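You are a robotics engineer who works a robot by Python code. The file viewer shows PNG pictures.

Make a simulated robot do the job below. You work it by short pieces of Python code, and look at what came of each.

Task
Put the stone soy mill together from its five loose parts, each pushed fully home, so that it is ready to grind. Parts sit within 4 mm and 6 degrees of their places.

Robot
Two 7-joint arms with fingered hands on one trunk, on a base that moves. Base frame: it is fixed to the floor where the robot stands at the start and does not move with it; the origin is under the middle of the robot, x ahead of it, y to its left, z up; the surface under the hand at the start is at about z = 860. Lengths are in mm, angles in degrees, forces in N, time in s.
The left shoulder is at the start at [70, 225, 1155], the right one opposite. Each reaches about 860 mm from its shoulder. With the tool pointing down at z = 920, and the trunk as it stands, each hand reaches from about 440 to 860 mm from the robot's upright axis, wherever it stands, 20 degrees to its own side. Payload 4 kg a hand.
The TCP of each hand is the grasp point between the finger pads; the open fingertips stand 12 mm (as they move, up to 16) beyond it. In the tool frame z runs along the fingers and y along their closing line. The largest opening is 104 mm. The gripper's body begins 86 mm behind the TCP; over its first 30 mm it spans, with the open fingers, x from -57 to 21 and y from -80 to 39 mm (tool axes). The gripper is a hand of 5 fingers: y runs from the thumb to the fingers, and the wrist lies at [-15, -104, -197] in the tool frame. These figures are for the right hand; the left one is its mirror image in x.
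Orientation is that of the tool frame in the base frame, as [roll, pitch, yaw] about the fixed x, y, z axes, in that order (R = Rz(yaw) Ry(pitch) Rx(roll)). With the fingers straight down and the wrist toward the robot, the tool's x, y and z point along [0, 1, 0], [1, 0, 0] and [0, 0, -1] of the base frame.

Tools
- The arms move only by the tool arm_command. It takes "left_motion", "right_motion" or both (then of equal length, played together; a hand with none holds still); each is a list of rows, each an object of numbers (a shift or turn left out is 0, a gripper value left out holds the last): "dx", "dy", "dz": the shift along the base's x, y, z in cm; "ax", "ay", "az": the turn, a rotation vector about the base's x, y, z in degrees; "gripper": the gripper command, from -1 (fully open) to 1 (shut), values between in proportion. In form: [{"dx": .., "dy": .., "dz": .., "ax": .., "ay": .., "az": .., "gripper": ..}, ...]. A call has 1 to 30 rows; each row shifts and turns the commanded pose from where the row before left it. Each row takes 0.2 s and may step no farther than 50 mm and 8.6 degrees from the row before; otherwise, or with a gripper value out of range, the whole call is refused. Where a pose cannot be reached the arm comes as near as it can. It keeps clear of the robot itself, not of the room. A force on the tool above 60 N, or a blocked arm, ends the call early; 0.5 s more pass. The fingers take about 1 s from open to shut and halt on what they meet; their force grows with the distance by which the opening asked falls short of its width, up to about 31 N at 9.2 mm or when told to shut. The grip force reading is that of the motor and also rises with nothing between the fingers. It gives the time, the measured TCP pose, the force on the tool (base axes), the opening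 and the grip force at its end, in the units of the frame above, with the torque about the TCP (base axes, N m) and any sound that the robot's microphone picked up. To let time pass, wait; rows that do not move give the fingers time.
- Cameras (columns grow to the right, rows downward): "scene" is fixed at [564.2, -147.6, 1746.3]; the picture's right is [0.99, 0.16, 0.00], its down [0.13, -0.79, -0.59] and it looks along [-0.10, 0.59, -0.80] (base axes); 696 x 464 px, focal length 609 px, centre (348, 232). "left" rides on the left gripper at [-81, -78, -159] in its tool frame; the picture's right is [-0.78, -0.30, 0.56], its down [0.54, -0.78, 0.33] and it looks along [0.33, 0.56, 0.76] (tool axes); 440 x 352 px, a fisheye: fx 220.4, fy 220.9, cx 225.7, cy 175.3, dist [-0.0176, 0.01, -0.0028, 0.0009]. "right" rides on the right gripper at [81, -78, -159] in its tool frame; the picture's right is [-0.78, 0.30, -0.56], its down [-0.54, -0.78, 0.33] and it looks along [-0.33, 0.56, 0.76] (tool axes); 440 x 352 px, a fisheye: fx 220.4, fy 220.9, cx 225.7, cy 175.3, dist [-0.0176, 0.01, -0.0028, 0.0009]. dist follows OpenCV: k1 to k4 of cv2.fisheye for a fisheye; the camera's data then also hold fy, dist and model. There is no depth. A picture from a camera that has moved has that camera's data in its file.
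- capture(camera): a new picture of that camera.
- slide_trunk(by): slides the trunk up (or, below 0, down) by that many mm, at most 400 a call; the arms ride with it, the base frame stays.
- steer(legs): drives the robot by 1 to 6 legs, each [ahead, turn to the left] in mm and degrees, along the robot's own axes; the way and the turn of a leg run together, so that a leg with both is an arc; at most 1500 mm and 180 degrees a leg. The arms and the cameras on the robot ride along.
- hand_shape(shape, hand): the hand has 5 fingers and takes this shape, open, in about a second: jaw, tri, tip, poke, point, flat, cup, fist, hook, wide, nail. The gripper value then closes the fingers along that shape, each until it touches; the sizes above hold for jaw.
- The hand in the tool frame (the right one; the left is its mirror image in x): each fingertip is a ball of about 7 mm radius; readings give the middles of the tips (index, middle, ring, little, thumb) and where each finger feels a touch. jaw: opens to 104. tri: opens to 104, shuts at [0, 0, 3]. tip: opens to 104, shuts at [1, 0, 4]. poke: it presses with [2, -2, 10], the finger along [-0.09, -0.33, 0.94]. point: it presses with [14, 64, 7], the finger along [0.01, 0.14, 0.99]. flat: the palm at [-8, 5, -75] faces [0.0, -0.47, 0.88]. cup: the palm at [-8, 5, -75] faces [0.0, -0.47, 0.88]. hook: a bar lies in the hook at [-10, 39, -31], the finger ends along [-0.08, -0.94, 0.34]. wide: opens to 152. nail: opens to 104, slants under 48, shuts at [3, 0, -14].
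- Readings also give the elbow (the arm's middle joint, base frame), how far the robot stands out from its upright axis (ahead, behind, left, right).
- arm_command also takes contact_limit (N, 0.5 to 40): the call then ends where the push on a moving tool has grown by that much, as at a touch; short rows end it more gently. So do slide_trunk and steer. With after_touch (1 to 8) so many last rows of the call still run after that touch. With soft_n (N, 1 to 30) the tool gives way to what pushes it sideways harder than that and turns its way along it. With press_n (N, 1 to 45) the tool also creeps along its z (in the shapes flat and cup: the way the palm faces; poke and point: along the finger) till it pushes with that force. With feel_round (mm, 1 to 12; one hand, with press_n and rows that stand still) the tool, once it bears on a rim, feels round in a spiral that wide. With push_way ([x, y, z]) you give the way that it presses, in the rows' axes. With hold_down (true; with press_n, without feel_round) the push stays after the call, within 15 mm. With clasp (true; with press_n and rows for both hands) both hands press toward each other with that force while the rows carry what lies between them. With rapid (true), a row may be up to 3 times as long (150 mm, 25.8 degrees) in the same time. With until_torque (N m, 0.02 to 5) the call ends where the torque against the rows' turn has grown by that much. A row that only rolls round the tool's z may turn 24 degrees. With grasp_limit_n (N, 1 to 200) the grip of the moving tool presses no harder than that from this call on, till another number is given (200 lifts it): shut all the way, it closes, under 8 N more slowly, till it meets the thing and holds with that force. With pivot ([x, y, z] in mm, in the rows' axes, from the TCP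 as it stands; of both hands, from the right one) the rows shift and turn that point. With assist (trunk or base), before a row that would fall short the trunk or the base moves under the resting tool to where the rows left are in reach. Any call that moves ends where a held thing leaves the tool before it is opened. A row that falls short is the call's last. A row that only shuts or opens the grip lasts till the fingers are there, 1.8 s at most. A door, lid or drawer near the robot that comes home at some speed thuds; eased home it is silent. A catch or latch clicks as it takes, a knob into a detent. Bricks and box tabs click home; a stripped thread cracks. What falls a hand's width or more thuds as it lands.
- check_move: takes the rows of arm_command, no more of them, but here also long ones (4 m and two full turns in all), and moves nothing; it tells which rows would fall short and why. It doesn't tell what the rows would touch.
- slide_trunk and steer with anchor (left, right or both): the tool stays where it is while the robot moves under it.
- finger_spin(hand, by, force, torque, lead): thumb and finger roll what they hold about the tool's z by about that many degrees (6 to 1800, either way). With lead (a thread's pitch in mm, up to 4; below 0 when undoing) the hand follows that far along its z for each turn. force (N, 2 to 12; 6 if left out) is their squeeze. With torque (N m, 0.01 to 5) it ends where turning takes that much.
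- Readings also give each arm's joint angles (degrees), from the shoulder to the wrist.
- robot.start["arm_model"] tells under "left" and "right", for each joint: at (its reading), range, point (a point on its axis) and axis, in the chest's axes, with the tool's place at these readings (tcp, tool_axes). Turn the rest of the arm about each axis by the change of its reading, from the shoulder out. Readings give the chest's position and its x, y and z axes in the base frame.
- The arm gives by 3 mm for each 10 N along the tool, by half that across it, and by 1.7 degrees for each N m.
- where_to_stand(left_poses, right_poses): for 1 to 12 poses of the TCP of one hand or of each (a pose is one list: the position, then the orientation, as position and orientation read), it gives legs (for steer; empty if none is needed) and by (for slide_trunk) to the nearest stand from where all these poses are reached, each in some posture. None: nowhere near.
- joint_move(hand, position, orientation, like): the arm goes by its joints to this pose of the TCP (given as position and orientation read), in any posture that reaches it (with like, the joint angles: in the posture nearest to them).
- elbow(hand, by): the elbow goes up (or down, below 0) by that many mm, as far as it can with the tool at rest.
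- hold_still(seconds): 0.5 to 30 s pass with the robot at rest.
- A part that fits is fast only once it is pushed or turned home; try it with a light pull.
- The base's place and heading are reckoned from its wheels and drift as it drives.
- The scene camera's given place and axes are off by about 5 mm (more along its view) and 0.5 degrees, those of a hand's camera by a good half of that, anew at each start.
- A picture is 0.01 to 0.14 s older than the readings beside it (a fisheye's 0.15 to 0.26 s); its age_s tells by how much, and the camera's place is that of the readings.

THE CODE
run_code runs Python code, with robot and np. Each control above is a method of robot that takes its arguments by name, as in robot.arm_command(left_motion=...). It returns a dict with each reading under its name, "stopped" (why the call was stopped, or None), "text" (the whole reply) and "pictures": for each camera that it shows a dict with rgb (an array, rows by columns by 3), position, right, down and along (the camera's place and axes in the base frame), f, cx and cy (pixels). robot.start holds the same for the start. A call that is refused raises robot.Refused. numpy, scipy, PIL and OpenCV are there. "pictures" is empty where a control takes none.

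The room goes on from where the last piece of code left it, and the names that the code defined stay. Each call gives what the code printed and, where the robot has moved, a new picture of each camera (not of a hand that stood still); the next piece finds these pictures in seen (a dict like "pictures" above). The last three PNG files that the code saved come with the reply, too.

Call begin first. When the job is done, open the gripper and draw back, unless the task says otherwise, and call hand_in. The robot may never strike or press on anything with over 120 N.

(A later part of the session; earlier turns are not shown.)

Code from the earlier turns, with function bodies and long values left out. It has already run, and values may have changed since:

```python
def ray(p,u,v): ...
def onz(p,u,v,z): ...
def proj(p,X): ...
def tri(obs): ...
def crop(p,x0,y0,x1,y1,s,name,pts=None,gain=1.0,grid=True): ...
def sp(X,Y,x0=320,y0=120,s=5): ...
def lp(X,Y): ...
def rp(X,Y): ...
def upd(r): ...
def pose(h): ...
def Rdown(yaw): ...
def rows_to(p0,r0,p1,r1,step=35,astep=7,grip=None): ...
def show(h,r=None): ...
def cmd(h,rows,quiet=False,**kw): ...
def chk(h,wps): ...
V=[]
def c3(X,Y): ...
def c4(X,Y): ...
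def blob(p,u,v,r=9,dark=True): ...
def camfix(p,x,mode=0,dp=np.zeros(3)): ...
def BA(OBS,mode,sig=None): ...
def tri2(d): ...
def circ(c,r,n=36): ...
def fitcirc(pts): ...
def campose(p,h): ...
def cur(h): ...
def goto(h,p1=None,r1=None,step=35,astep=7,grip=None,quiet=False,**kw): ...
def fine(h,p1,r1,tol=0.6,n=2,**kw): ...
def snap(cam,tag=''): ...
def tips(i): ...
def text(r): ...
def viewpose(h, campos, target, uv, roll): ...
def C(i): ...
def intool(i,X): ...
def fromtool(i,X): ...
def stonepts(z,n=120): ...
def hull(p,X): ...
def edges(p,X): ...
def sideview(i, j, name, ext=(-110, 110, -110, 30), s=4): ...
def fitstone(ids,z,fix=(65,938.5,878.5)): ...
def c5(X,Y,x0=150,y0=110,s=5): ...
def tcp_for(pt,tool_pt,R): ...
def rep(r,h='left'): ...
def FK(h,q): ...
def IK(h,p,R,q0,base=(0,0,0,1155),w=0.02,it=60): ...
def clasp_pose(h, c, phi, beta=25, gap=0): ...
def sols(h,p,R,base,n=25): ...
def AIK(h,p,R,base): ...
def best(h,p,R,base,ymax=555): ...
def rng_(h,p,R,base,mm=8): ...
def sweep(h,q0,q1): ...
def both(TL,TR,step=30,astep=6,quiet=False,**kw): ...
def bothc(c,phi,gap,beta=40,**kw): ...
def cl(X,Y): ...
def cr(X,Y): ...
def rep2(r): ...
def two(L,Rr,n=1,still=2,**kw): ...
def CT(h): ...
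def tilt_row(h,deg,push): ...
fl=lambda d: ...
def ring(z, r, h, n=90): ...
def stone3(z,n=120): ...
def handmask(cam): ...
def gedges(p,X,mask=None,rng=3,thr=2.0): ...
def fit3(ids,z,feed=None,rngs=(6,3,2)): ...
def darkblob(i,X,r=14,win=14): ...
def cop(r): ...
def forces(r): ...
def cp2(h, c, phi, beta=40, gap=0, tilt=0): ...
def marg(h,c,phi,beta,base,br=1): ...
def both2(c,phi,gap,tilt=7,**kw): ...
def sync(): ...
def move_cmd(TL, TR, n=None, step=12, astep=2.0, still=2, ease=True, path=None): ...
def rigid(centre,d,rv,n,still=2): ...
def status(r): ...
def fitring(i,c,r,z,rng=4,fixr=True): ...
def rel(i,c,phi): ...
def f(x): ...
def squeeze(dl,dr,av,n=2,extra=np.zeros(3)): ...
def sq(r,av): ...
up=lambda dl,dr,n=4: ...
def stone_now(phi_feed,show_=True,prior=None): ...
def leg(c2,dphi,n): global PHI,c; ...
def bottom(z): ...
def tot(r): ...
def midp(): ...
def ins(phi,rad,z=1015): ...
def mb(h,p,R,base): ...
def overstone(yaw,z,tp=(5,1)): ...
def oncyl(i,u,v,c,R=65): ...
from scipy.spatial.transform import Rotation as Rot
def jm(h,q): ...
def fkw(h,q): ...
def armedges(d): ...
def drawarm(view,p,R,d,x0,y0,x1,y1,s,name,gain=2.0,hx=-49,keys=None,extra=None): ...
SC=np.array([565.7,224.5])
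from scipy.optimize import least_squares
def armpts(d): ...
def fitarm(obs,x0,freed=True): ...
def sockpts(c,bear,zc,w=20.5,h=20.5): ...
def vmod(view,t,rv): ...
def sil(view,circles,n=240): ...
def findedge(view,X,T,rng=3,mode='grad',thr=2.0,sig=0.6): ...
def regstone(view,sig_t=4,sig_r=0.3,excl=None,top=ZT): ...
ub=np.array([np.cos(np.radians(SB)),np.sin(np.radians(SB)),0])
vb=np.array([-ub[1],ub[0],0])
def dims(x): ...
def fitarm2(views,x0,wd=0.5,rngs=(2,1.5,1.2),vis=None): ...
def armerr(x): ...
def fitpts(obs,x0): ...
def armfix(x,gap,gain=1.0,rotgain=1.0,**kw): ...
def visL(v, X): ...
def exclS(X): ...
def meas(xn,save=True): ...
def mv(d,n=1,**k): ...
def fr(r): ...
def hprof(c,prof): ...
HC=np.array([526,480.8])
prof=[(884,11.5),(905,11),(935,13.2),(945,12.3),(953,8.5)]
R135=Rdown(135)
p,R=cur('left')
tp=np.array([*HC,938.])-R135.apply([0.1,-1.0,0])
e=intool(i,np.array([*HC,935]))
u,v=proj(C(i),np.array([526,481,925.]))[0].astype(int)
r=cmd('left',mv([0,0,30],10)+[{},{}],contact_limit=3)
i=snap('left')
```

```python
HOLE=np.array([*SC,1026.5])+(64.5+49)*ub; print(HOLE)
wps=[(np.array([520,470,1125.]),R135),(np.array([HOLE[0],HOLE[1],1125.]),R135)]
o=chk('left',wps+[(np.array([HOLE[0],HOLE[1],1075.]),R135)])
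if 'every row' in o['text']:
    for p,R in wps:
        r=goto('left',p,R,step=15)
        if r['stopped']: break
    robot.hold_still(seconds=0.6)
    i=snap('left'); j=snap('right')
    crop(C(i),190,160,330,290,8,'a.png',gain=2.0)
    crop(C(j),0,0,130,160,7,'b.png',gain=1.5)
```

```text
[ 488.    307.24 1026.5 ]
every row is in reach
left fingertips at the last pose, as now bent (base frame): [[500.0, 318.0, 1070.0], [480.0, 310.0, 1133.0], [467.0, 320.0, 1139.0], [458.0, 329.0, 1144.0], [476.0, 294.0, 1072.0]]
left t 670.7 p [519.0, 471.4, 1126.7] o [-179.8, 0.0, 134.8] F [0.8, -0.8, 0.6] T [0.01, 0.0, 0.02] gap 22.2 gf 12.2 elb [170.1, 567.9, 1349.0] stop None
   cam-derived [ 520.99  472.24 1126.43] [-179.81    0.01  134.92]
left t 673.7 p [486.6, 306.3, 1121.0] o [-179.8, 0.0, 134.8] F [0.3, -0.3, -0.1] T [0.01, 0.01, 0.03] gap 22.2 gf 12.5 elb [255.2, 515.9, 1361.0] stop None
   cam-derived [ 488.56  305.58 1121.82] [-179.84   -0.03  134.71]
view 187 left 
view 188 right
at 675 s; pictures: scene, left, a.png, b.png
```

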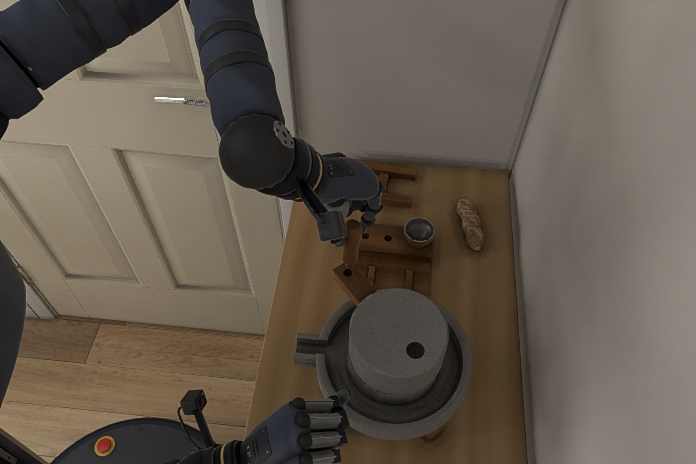

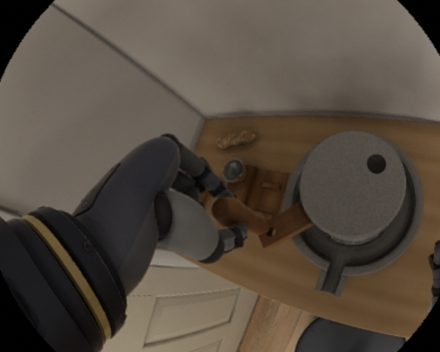

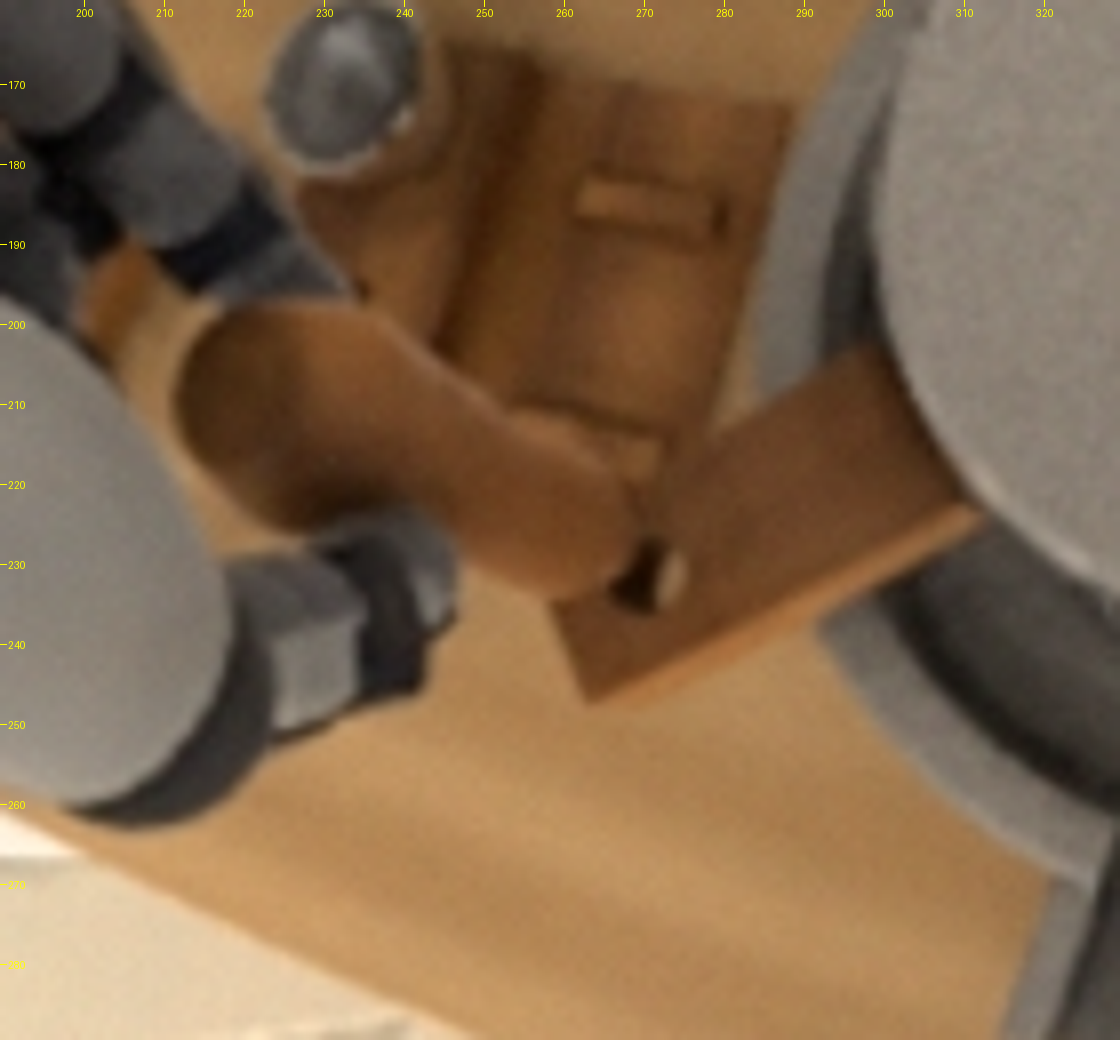

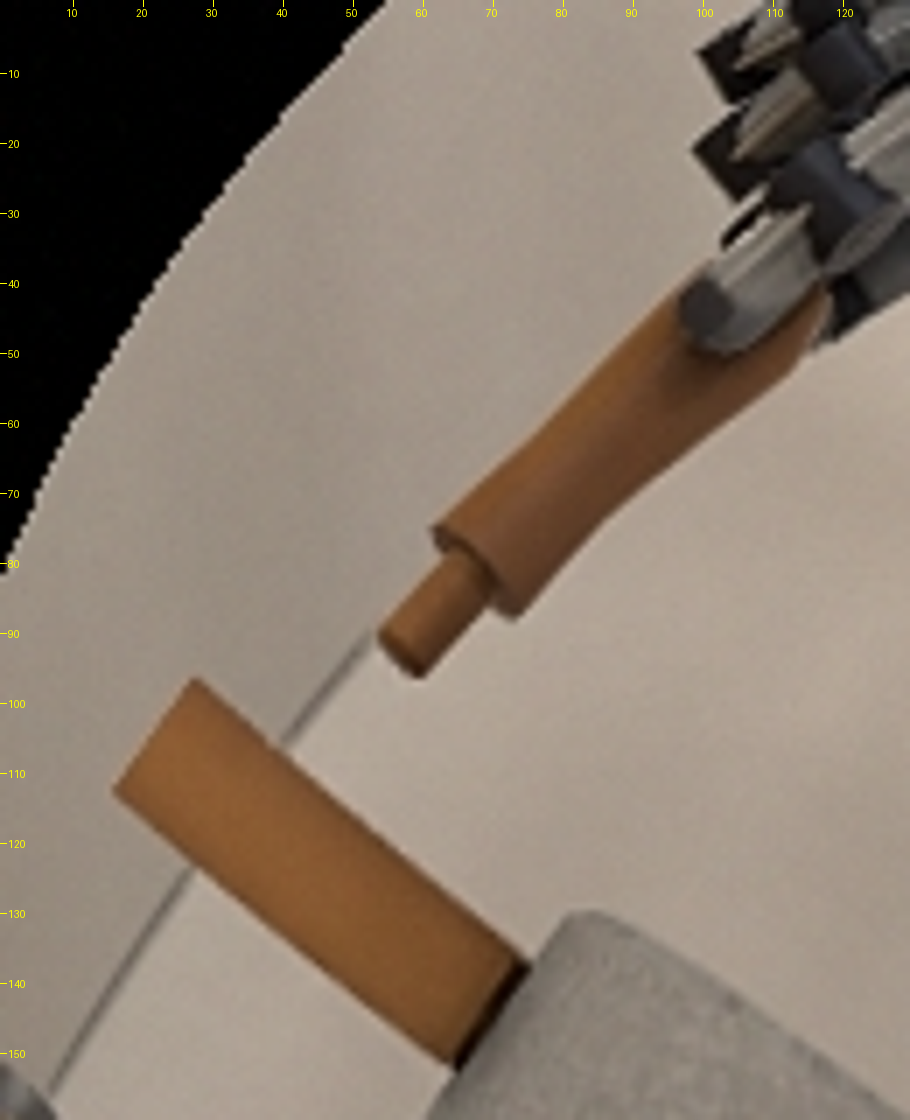

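```python
from scipy.interpolate import PchipInterpolator
def revpts(view,p,R,ss,rr,sfine):
    """silhouette points of a body of revolution (axis = R z through p)"""
    f=PchipInterpolator(ss,rr); r=f(sfine); dr=f.derivative()(sfine)
    o=R.inv().apply(np.array(view['position'])-p); rho=np.hypot(o[0],o[1]); ph0=np.arctan2(o[1],o[0])
    c=(r+dr*(o[2]-sfine))/rho; out=[]
    for sg in(1,-1):
        ph=ph0+sg*np.arccos(np.clip(c,-1,1))
        X=np.c_[r*np.cos(ph),r*np.sin(ph),sfine]; T=np.c_[dr*np.cos(ph),dr*np.sin(ph),np.ones_like(ph)]
        out.append((p+R.apply(X),R.apply(T/np.linalg.norm(T,axis=1)[:,None])))
    return np.vstack([a for a,b in out]),np.vstack([b for a,b in out])
def arcpts(view,p,R,s,r,a0,a1,n=14):
    o=R.inv().apply(np.array(view['position'])-p); ph=np.arctan2(o[1],o[0])+np.radians(np.linspace(a0,a1,n))
    return p+R.apply(np.c_[r*np.cos(ph),r*np.sin(ph),np.full(n,s)]),R.apply(np.c_[-np.sin(ph),np.cos(ph),np.zeros(n)])
HS=np.array([0,10,20,30,40,50,58,64,69.])
def hmodel(v,x,kind):
    p=x[:3]; R=Rot.from_euler('xy',x[3:5],degrees=True); rp,lp=x[5:7]; rr=x[7:]
    if kind=='R':
        L=[revpts(v,p,R,HS,rr,np.linspace(2,50,25)),revpts(v,p,R,[-lp,0],[rp,rp],np.linspace(-lp+2,-4,8)),arcpts(v,p,R,-lp,rp,140,220,5),arcpts(v,p,R,0,rr[0],50,70,2),arcpts(v,p,R,0,rr[0],-70,-50,2)]
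    else:
        L=[revpts(v,p,R,HS,rr,np.linspace(2,64,26)),arcpts(v,p,R,0,rr[0],-70,70,14),arcpts(v,p,R,69,rr[-1],120,240,8)]
    return np.vstack([a for a,b in L]),np.vstack([b for a,b in L])
def maskL(U): return ~(((U[:,0]>226)&(U[:,0]<249)&(U[:,1]>220))|((U[:,0]>211)&(U[:,0]<236)&(U[:,1]<199.5)))
def fitrev(views,x0,model,wprof,rngs=(4,2.5,1.5),maskf=None):
    x=np.array(x0,float); d0=x[5:].copy()
    for rg in rngs:
        data=[]
        for v,kind in views:
            X,T=model(v,x,kind); U,N,ok=findedge(v,X,T,rg,thr=2.5)
            if maskf and kind in maskf: ok&=maskf[kind](U)
            data.append((v,kind,U,N,ok))
        def f(x): return np.r_[np.concatenate([(((proj(v,model(v,x,k)[0])-U)*N).sum(1)/0.4)[ok] for v,k,U,N,ok in data]),wprof*(x[5:]-d0)]
        s=least_squares(f,x,loss='soft_l1'); x=s.x
    return x,np.median(np.abs(s.fun[:-len(d0)]))*.4,[int(d[4].sum()) for d in data]
def exclA(X):
    d=X-np.array([*SC,0]); return (np.abs(d@vb)<30)&(d@ub>0)&(X[:,2]<1031)&(X[:,2]>1000)
vL,a,m,n=regstone(C(187),excl=exclA); vR,b,m2,n2=regstone(C(188),excl=exclA); print(a,m,n,b,m2,n2)
def triv(obs):
    A=np.zeros((3,3)); B=np.zeros(3)
    for v,(u,w) in obs:
        d=ray(v,u,w); d=d[1] if isinstance(d,tuple) else d; d=d/np.linalg.norm(d); M=np.eye(3)-np.outer(d,d); A+=M; B+=M@np.array(v['position'])
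    return np.linalg.solve(A,B)
base_=triv([(vL,(259,225)),(vR,(67.3,81.3))]); top_=triv([(vL,(219.5,208.5)),(vR,(113,35))]); print(base_,top_)
ax=(top_-base_)/np.linalg.norm(top_-base_)
xh0=np.r_[base_,-np.degrees(ax[1]),np.degrees(ax[0]),5.3,17,[11,10.3,10,11,12,13,12.5,11,8.5]]
xh,m,n=fitrev([(vL,'L'),(vR,'R')],xh0,hmodel,0.7,maskf={'L':maskL}); print(xh,m,n)
crop(vL,200,180,290,255,11,'a.png',np.vstack([hmodel(vL,xh,'L')[0],circ(HOLE,6,16)]),gain=2.0)
crop(vR,10,20,130,130,9,'b.png',np.vstack([hmodel(vR,xh,'R')[0],circ(HOLE,6,16)]),gain=1.5)
```

```text
[0.56 0.67 3.1  0.19 0.03 0.01] 0.1965502232699315 245 [-2.45  0.4   1.37  0.21  0.01  0.03] 0.10559748950883421 194
[ 487.61  307.72 1065.26] [ 488.04  309.39 1141.68]
[ 490.05  311.6  1062.67   -0.67    1.97    5.68   14.41   13.3    10.79   10.18   10.12   11.11   12.23   14.77   13.54   12.22] 0.10485580179537149 [42, 73]
at 675 s; pictures: a.png, b.png
```

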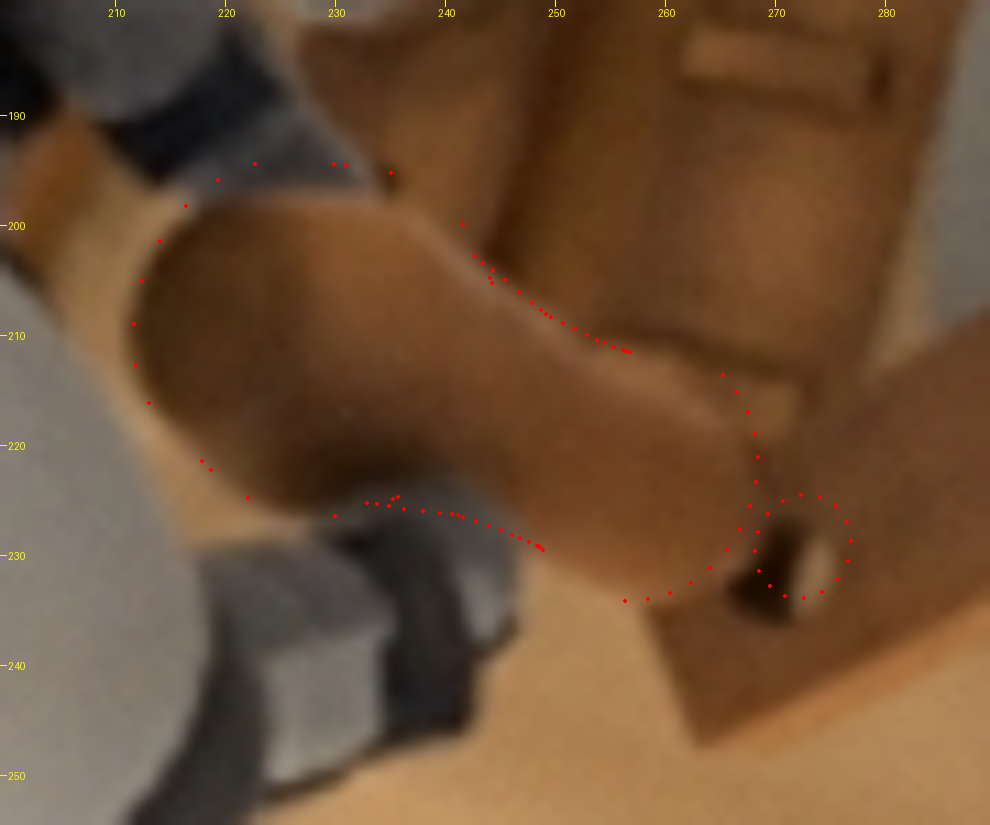

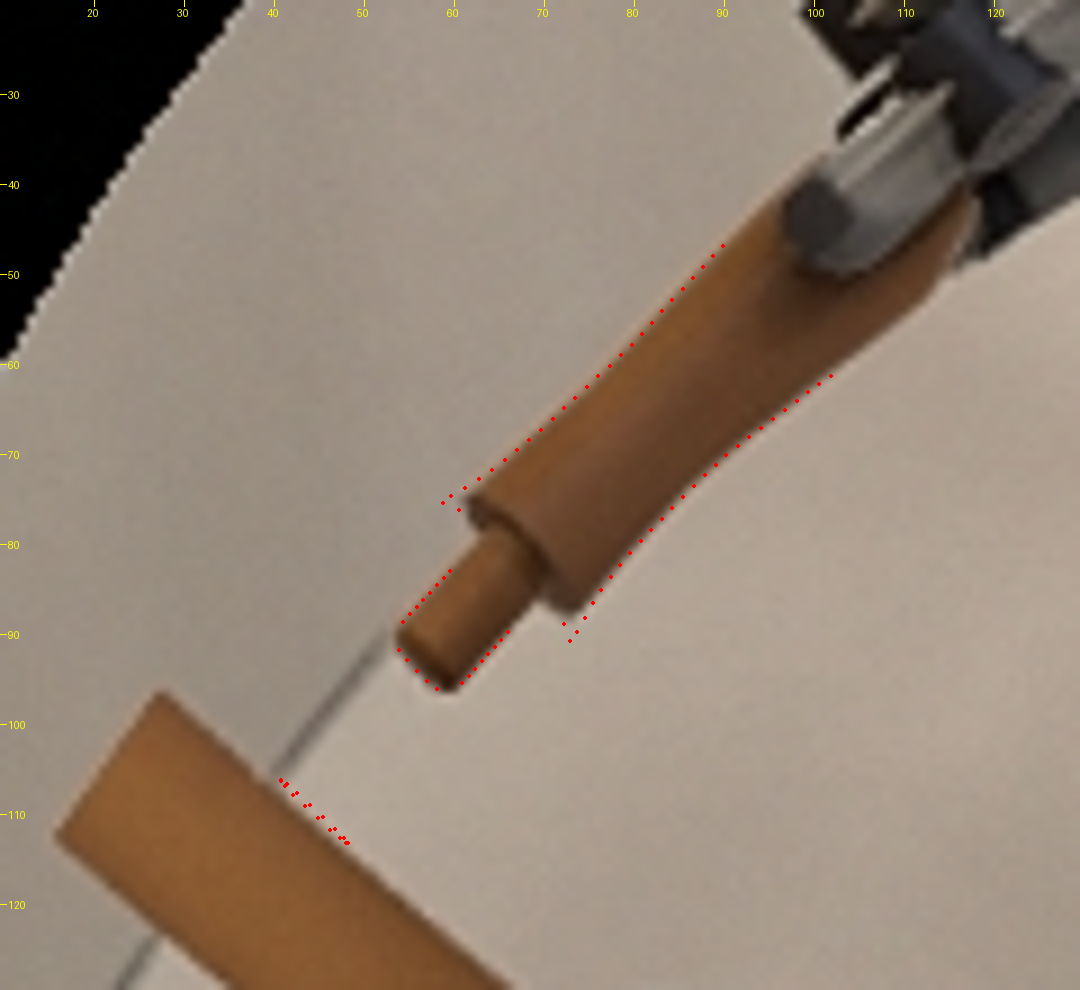

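```python
HS=np.array([0,10,20,30,40,50,60,66,70.])
xa=np.r_[base_,-np.degrees(ax[1]),np.degrees(ax[0]),5.5,17,[11,10.3,10,10.4,11.3,12.5,13,11.8,8.5]]
def hmodelR(v,x,k):
    p=x[:3]; R=Rot.from_euler('xy',x[3:5],degrees=True); rp,lp=x[5:7]; rr=x[7:]
    L=[revpts(v,p,R,HS,rr,np.linspace(2,58,29)),revpts(v,p,R,[-lp,0],[rp,rp],np.linspace(-lp+2,-4,8)),arcpts(v,p,R,-lp,rp,140,220,5),arcpts(v,p,R,0,rr[0],125,140,2),arcpts(v,p,R,0,rr[0],-140,-125,2)]
    return np.vstack([a for a,b in L]),np.vstack([b for a,b in L])
def hm(v,x,k): return hmodelR(v,x,k) if k=='R' else hmodel(v,x,k)
xh,m,n=fitrev([(vL,'L'),(vR,'R')],xa,hm,1.5,rngs=(2,1.5,1.2),maskf={'L':maskL}); print(xh,m,n)
hole_px=(270.3,231.3)
HO=onz(vL,*hole_px,1025.6); print(HO,(HO[:2]-SC)@ub[:2],(HO[:2]-SC)@vb[:2])
crop(vL,200,180,290,255,11,'a.png',np.vstack([hm(vL,xh,'L')[0],circ(HO,6,16)]),gain=2.0)
crop(vR,10,20,130,130,9,'b.png',np.vstack([hm(vR,xh,'R')[0],circ(HO,6,16)]),gain=1.5)
```

```text
[ 487.44  307.7  1065.15   -0.15    1.46    5.58   17.47   10.91    9.92    9.56   10.3    11.25   12.04   12.89   11.9     9.7 ] 0.08671288538871157 [31, 83]
[ 484.55  309.52 1025.6 ] 117.53083131708028 0.959543519234532
at 675 s; pictures: a.png, b.png
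```

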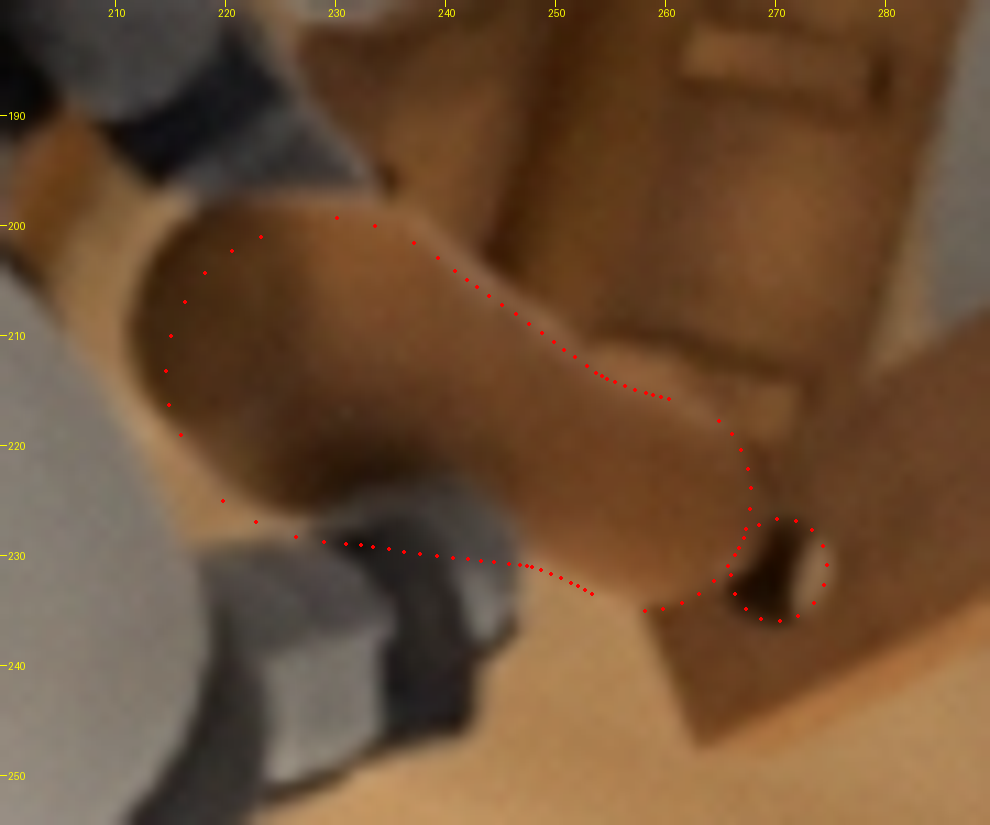

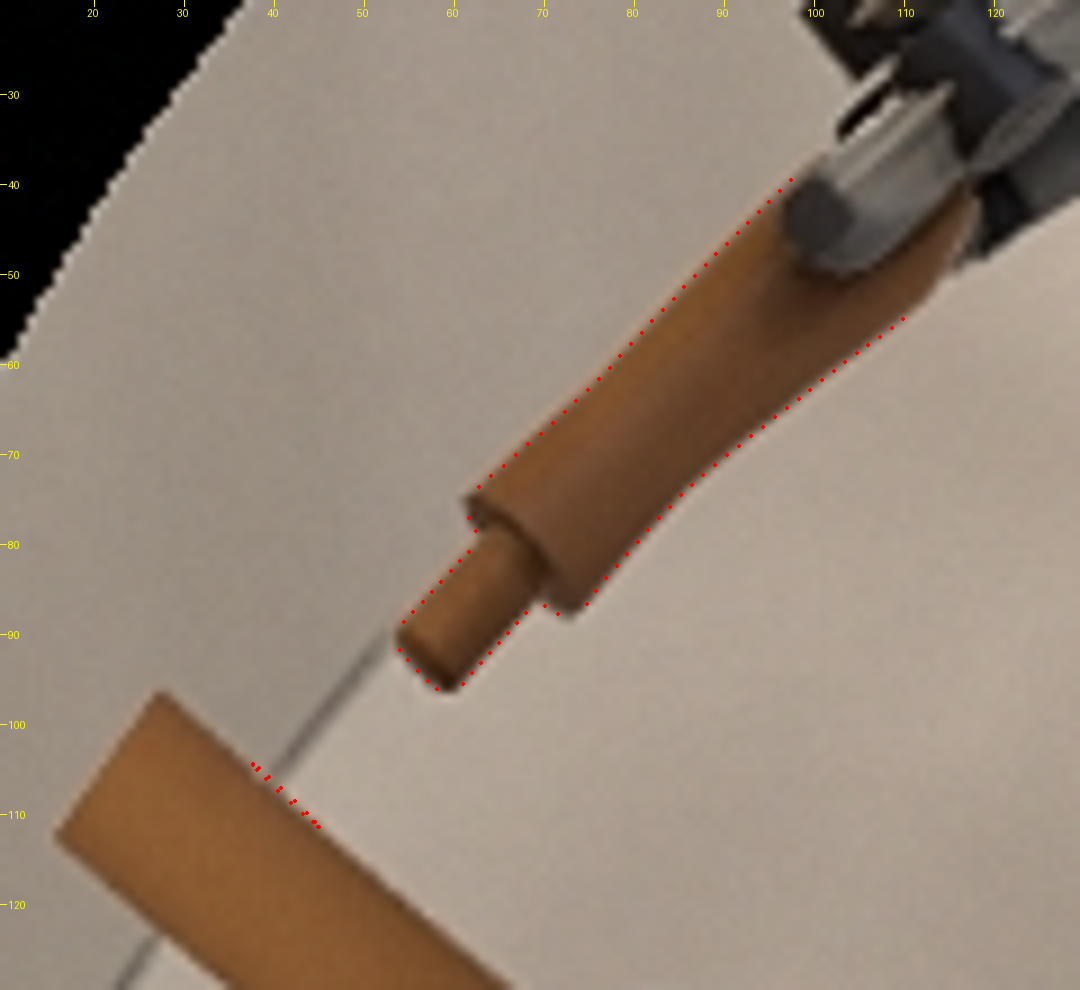

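```python
Xc=triv([(vL,(263,247.3)),(vR,(27.5,96.2))]); print('end corner',Xc,(Xc[:2]-SC)@ub[:2],(Xc[:2]-SC)@vb[:2])
for z in (1024.5,1025.6):
    Xc=onz(vL,263,247.3,z); print(' left only',z,(Xc[:2]-SC)@ub[:2],(Xc[:2]-SC)@vb[:2])
    Xc=onz(vL,309.5,222.3,z); print(' shoulder',z,(Xc[:2]-SC)@ub[:2],(Xc[:2]-SC)@vb[:2])
def onv(v,u,w,lat):
    d=ray(v,u,w); d=d[1] if isinstance(d,tuple) else d; o=np.array(v['position']); t=(lat-(o[:2]-SC)@vb[:2])/(d@vb); X=o+t*d
    return round((X[:2]-SC)@ub[:2],2),round(X[2],2)
print('right: end top',onv(vR,27.5,96.2,15),'end bot',onv(vR,15.7,112.3,15),'shoulder top',onv(vR,73.3,136.3,15),'sh bot',onv(vR,63.8,152,15))
v180,a,m,n=regstone(C(180),excl=exclA); print(a,m)
b=blob(V[180],242.5,231,8); X=onz(v180,*b,1025.3); print('hole 180',X,(X[:2]-SC)@ub[:2],(X[:2]-SC)@vb[:2])
X=onz(C(180),*b,1023.5); print('hole 180 unreg',X,(X[:2]-SC)@ub[:2],(X[:2]-SC)@vb[:2])
print('tri',triv([(v180,b),(vL,hole_px)]))
crop(vL,250,190,325,255,14,'a.png',gain=2.2)
```

```text
end corner [ 461.91  312.37 1024.01] 135.10373437026777 15.502768818583375
 left only 1024.5 134.81136731638836 15.59698530876558
 shoulder 1024.5 67.62265307490556 14.025886590151364
 left only 1025.6 134.36941171663977 15.85123103404749
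 shoulder 1025.6 67.46513407955804 14.286783402446202
right: end top (np.float64(135.35), np.float64(1024.05)) end bot (np.float64(135.02), np.float64(1004.55)) shoulder top (np.float64(67.64), np.float64(1025.11)) sh bot (np.float64(66.25), np.float64(1006.72))
[ 0.84  0.54  3.29  0.04 -0.03  0.  ] 0.2214104583188394
hole 180 [ 484.06  309.2  1025.3 ] 117.62702207070083 1.5337747871906031
hole 180 unreg [ 483.08  307.56 1023.5 ] 117.10346703424824 3.365515151499585
tri [ 484.29  311.07 1022.21]
at 675 s; pictures: a.png
```

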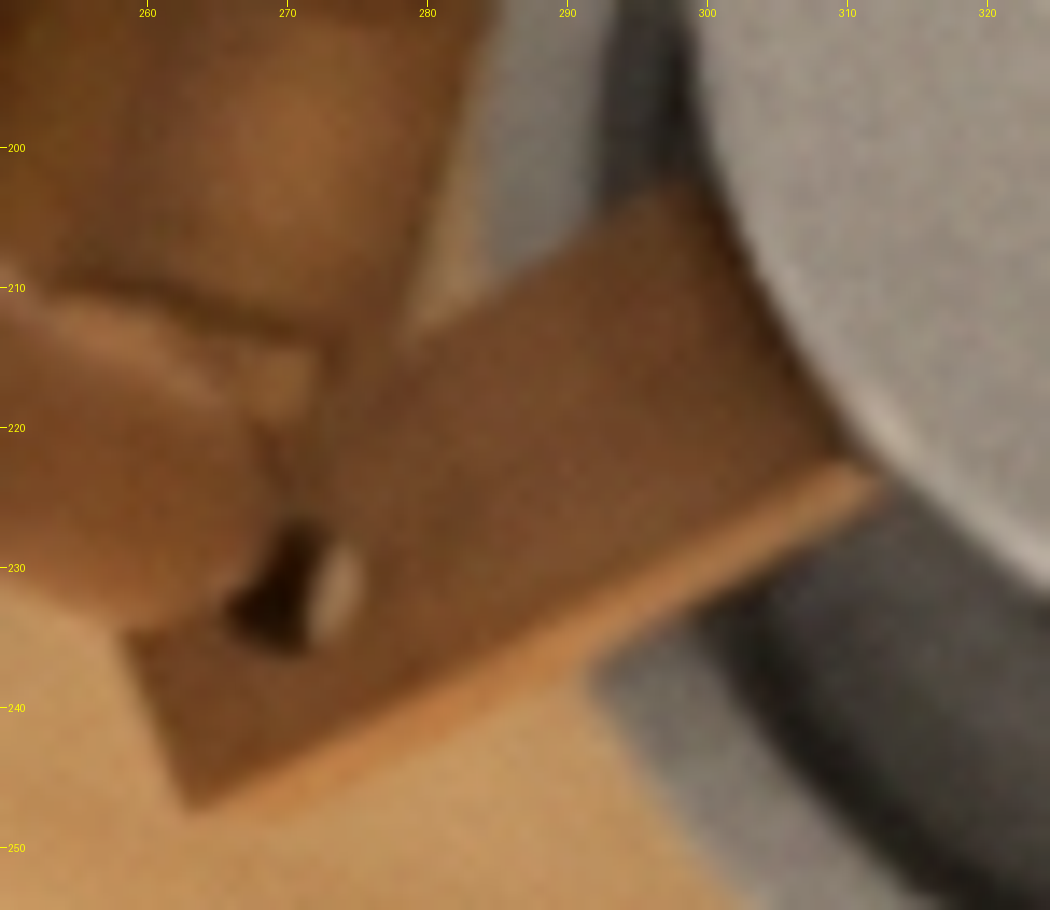

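```python
HO=onz(vL,*hole_px,1024.4); print(HO)
HS=np.array([0,10,20,30,40,50,60,68,74.])
def hmodel(v,x,kind):
    p=x[:3]; R=Rot.from_euler('xy',x[3:5],degrees=True); rr=x[7:]
    L=[revpts(v,p,R,HS,rr,np.linspace(2,68,28)),arcpts(v,p,R,0,rr[0],-70,70,14),arcpts(v,p,R,74,rr[-1],120,240,8)]
    return np.vstack([a for a,b in L]),np.vstack([b for a,b in L])
xa=xh.copy(); xa[3]-=1.2; xa[4]+=1.1; xa[7:]=[10.9,9.9,9.6,10.3,11.25,12.1,12.9,12.2,9.5]
xh,m,n=fitrev([(vL,'L'),(vR,'R')],xa,hm,2.5,rngs=(2,1.5,1.2),maskf={'L':maskL}); print(xh,m,n)
crop(vL,200,180,290,255,11,'a.png',np.vstack([hm(vL,xh,'L')[0],circ(HO,6,16)]),gain=2.0)
def htip(x):
    R=Rot.from_euler('xy',x[3:5],degrees=True); return x[:3]+R.apply([0,0,-x[6]]),R
print(htip(xh)[0]-HO)
```

```text
[ 484.52  310.05 1024.4 ]
[ 486.96  307.08 1065.12   -2.57    3.7     5.56   17.46   10.83    9.83    9.57   10.46   11.55   12.4    13.11   11.35    8.68] 0.25168809323267227 [44, 83]
[ 1.31 -3.76 23.32]
at 675 s; pictures: a.png
```

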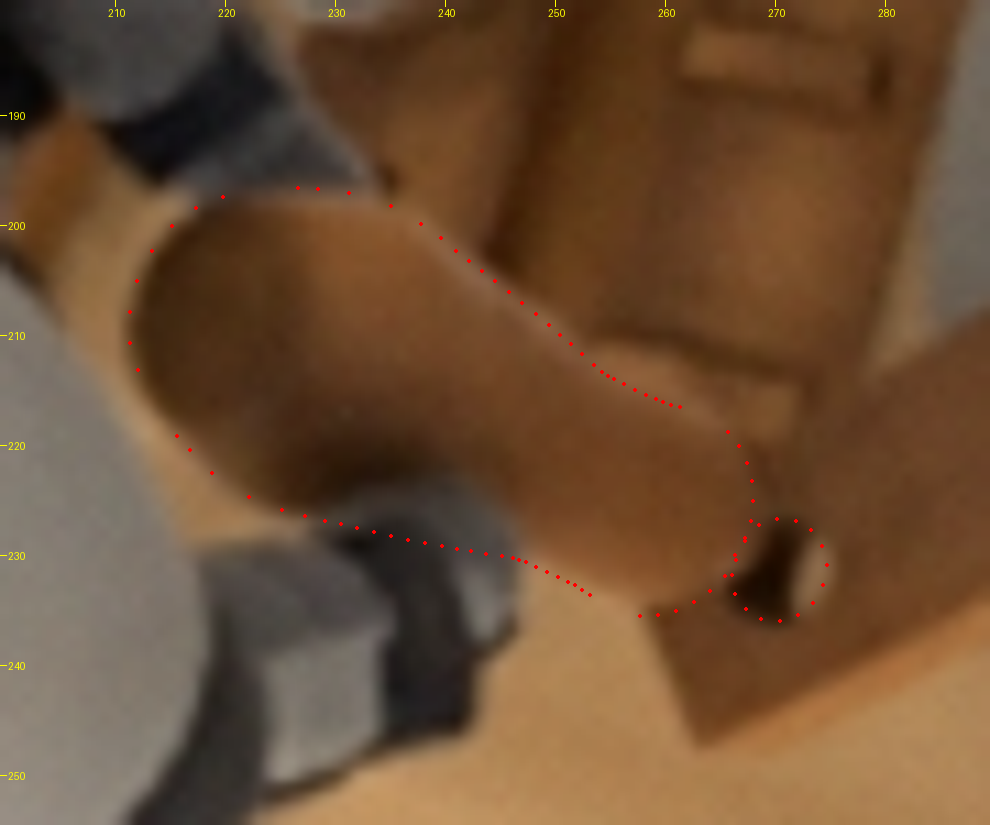

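```python
p,R=cur('left')
wps=[(np.array([505,290,1130.]),Rdown(180))]
o=chk('left',wps)
if 'every row' in o['text']:
    goto('left',*wps[0],step=15,astep=5); robot.hold_still(seconds=0.6)
    i2=snap('left'); j2=snap('right')
    crop(C(i2),190,160,330,290,8,'a.png',gain=2.0)
    crop(C(j2),20,0,160,160,7,'b.png',gain=1.5)
```

```text
every row is in reach
left fingertips at the last pose, as now bent (base frame): [[505.0, 306.0, 1128.0], [497.0, 285.0, 1191.0], [480.0, 283.0, 1197.0], [468.0, 283.0, 1202.0], [505.0, 272.0, 1130.0]]
left t 677.7 p [502.9, 288.5, 1130.4] o [179.6, 0.1, -179.7] F [0.1, 0.5, -0.2] T [0.04, 0.0, -0.02] gap 22.2 gf 12.5 elb [311.4, 417.5, 1428.8] stop None
   cam-derived [ 504.03  289.5  1131.53] [ 179.61    0.15 -179.79]
view 189 left 
view 190 right
at 679 s; pictures: scene, left, a.png, b.png
```

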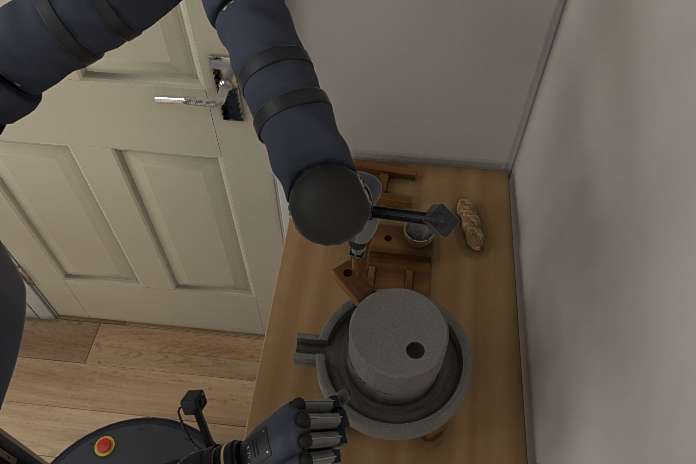

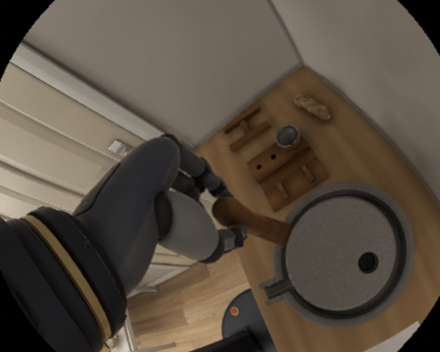

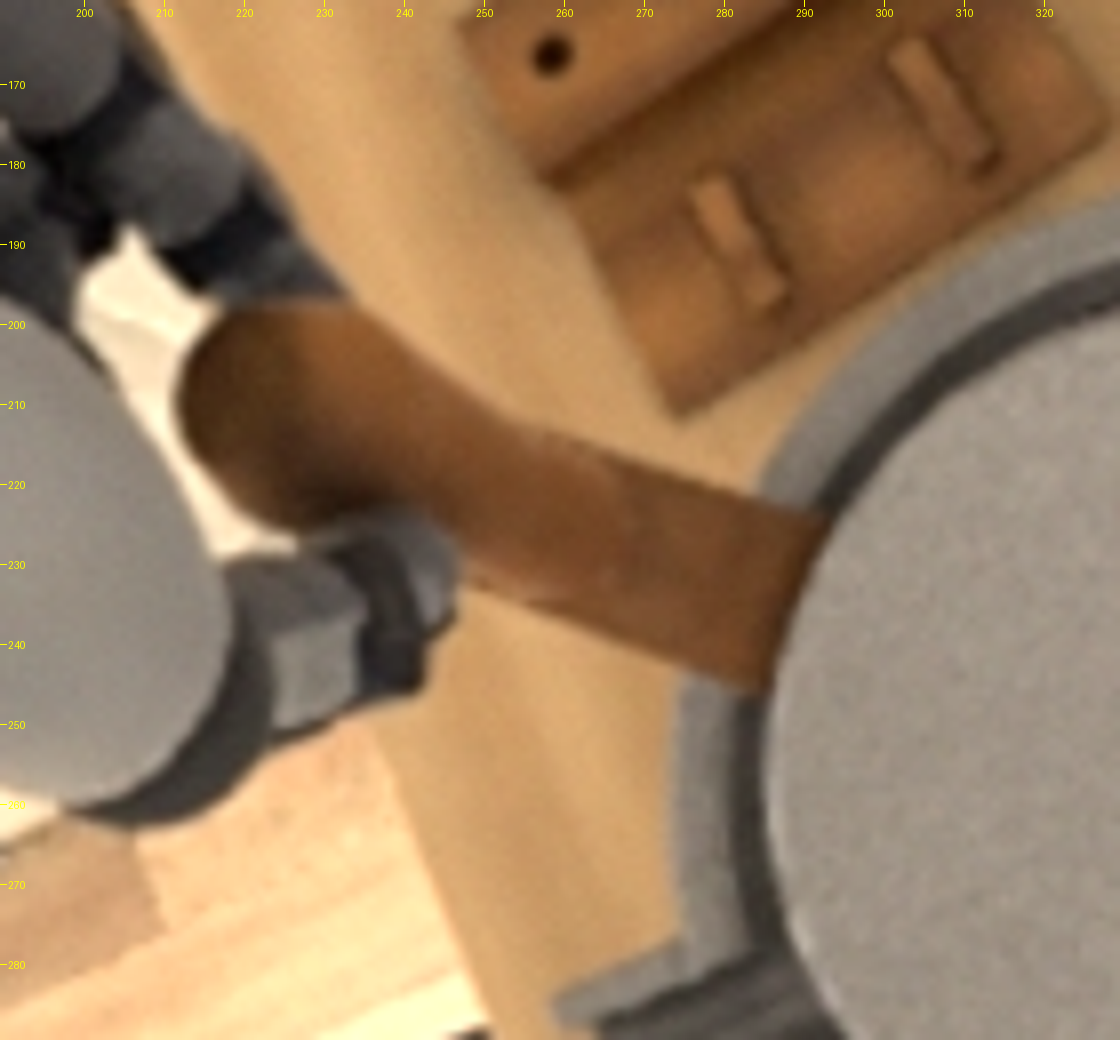

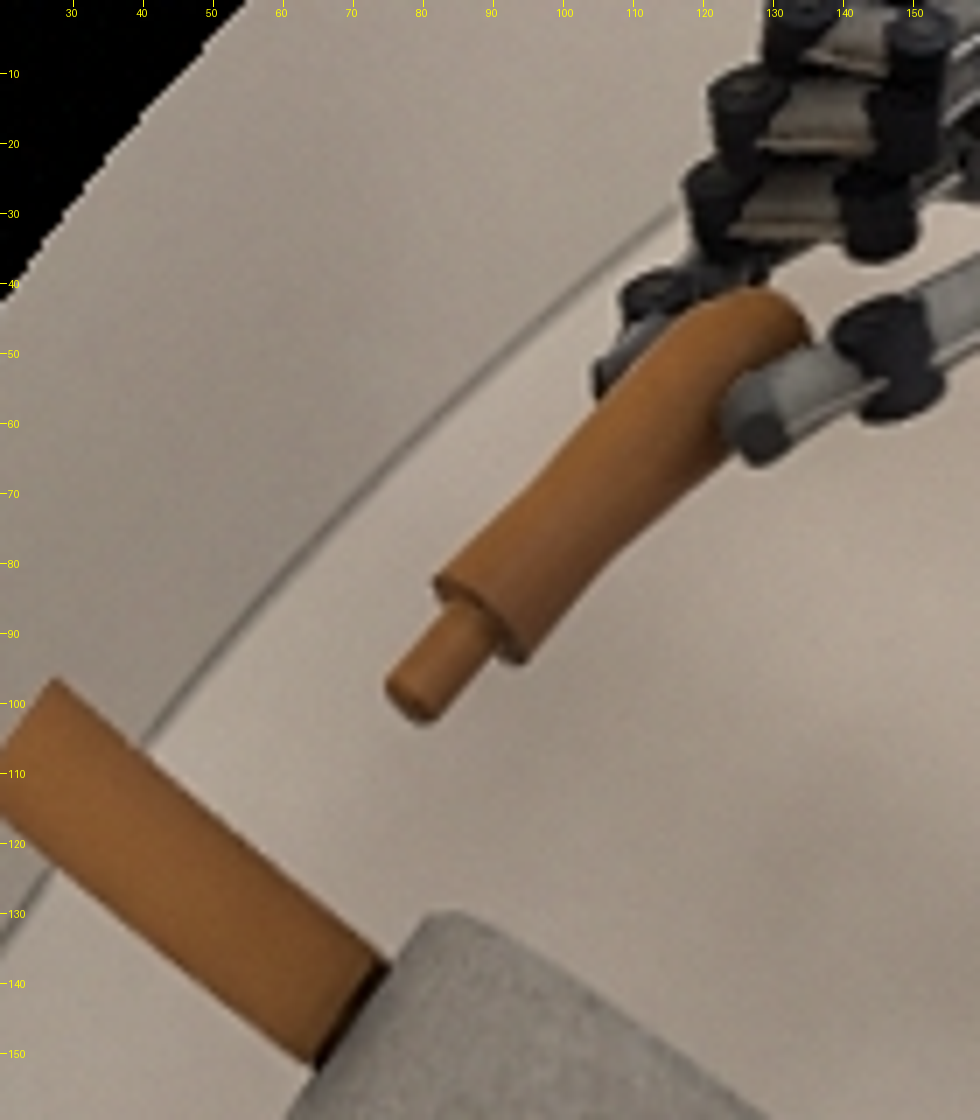

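```python
vL2,a2,m,n=regstone(C(189),excl=exclA); vR2,b2,m2,n2=regstone(C(190),excl=exclA); print(a2,m,n,b2,m2,n2)
def camT(v): return np.array(v['position'],float),Rot.from_matrix(np.c_[v['right'],v['down'],v['along']])
def moved(v,va,vb_):
    # express view v (taken when hand camera was vb_) in the frame where the hand camera is va
    pa_,Ra_=camT(va); pb_,Rb_=camT(vb_); D=Ra_*Rb_.inv(); w=dict(v)
    w['position']=pa_+D.apply(np.array(v['position'])-pb_)
    for k in('right','down','along'): w[k]=D.apply(np.array(v[k],float))
    return w
# use reading-based rotation and the usual z offset for the second left view
vL2u=vmod(C(189),np.array([a2[0],a2[1],3.0]),np.zeros(3)); vLu=vmod(C(187),np.array(vL['position'])-np.array(C(187)['position']),np.zeros(3))
wR2=moved(vR2,vLu,vL2u); wL2=dict(vL); wL2['rgb']=V[189]['rgb']
def hm2(v,x,k):
    if k=='R2':
        y=x[:-2].copy(); y[:3]+=x[-2]*np.cross(wR2['along'],[0,0,1])/np.linalg.norm(np.cross(wR2['along'],[0,0,1]))+np.array([0,0,x[-1]])
        return hmodelR(v,y,'R')
    return hm(v,x[:-2],k)
xa=np.r_[xh,0,0]; xa[3:5]=[-1.6,2.8]
def maskL2(U): return maskL(U)&(U[:,0]<252)
xh2,m,n=fitrev([(vL,'L'),(vR,'R'),(wR2,'R2'),(wL2,'L2')],xa,hm2,np.r_[np.full(11,2.5),0.3,0.3],rngs=(3,2,1.5,1.2),maskf={'L':maskL,'L2':maskL2}); print(xh2,m,n)
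crop(wR2,60,30,150,120,11,'b.png',hm2(wR2,xh2,'R2')[0],gain=1.5)
crop(vL,200,180,290,255,11,'a.png',np.vstack([hm2(vL,xh2,'L')[0],circ(HO,6,16)]),gain=2.0)
```

```text
[ 0.41  0.15  0.7   0.01 -0.02 -0.  ] 0.09441134719727642 240 [-2.46  0.49  1.36  0.22  0.01  0.03] 0.10406539337335245 194
[ 487.48  307.85 1065.34   -1.49    2.81    5.57   17.65   10.99    9.95    9.7    10.44   11.46   12.32   12.88   10.89    8.65    1.62   -0.02] 0.11643058392176511 [44, 83, 80, 23]
at 679 s; pictures: b.png, a.png
```

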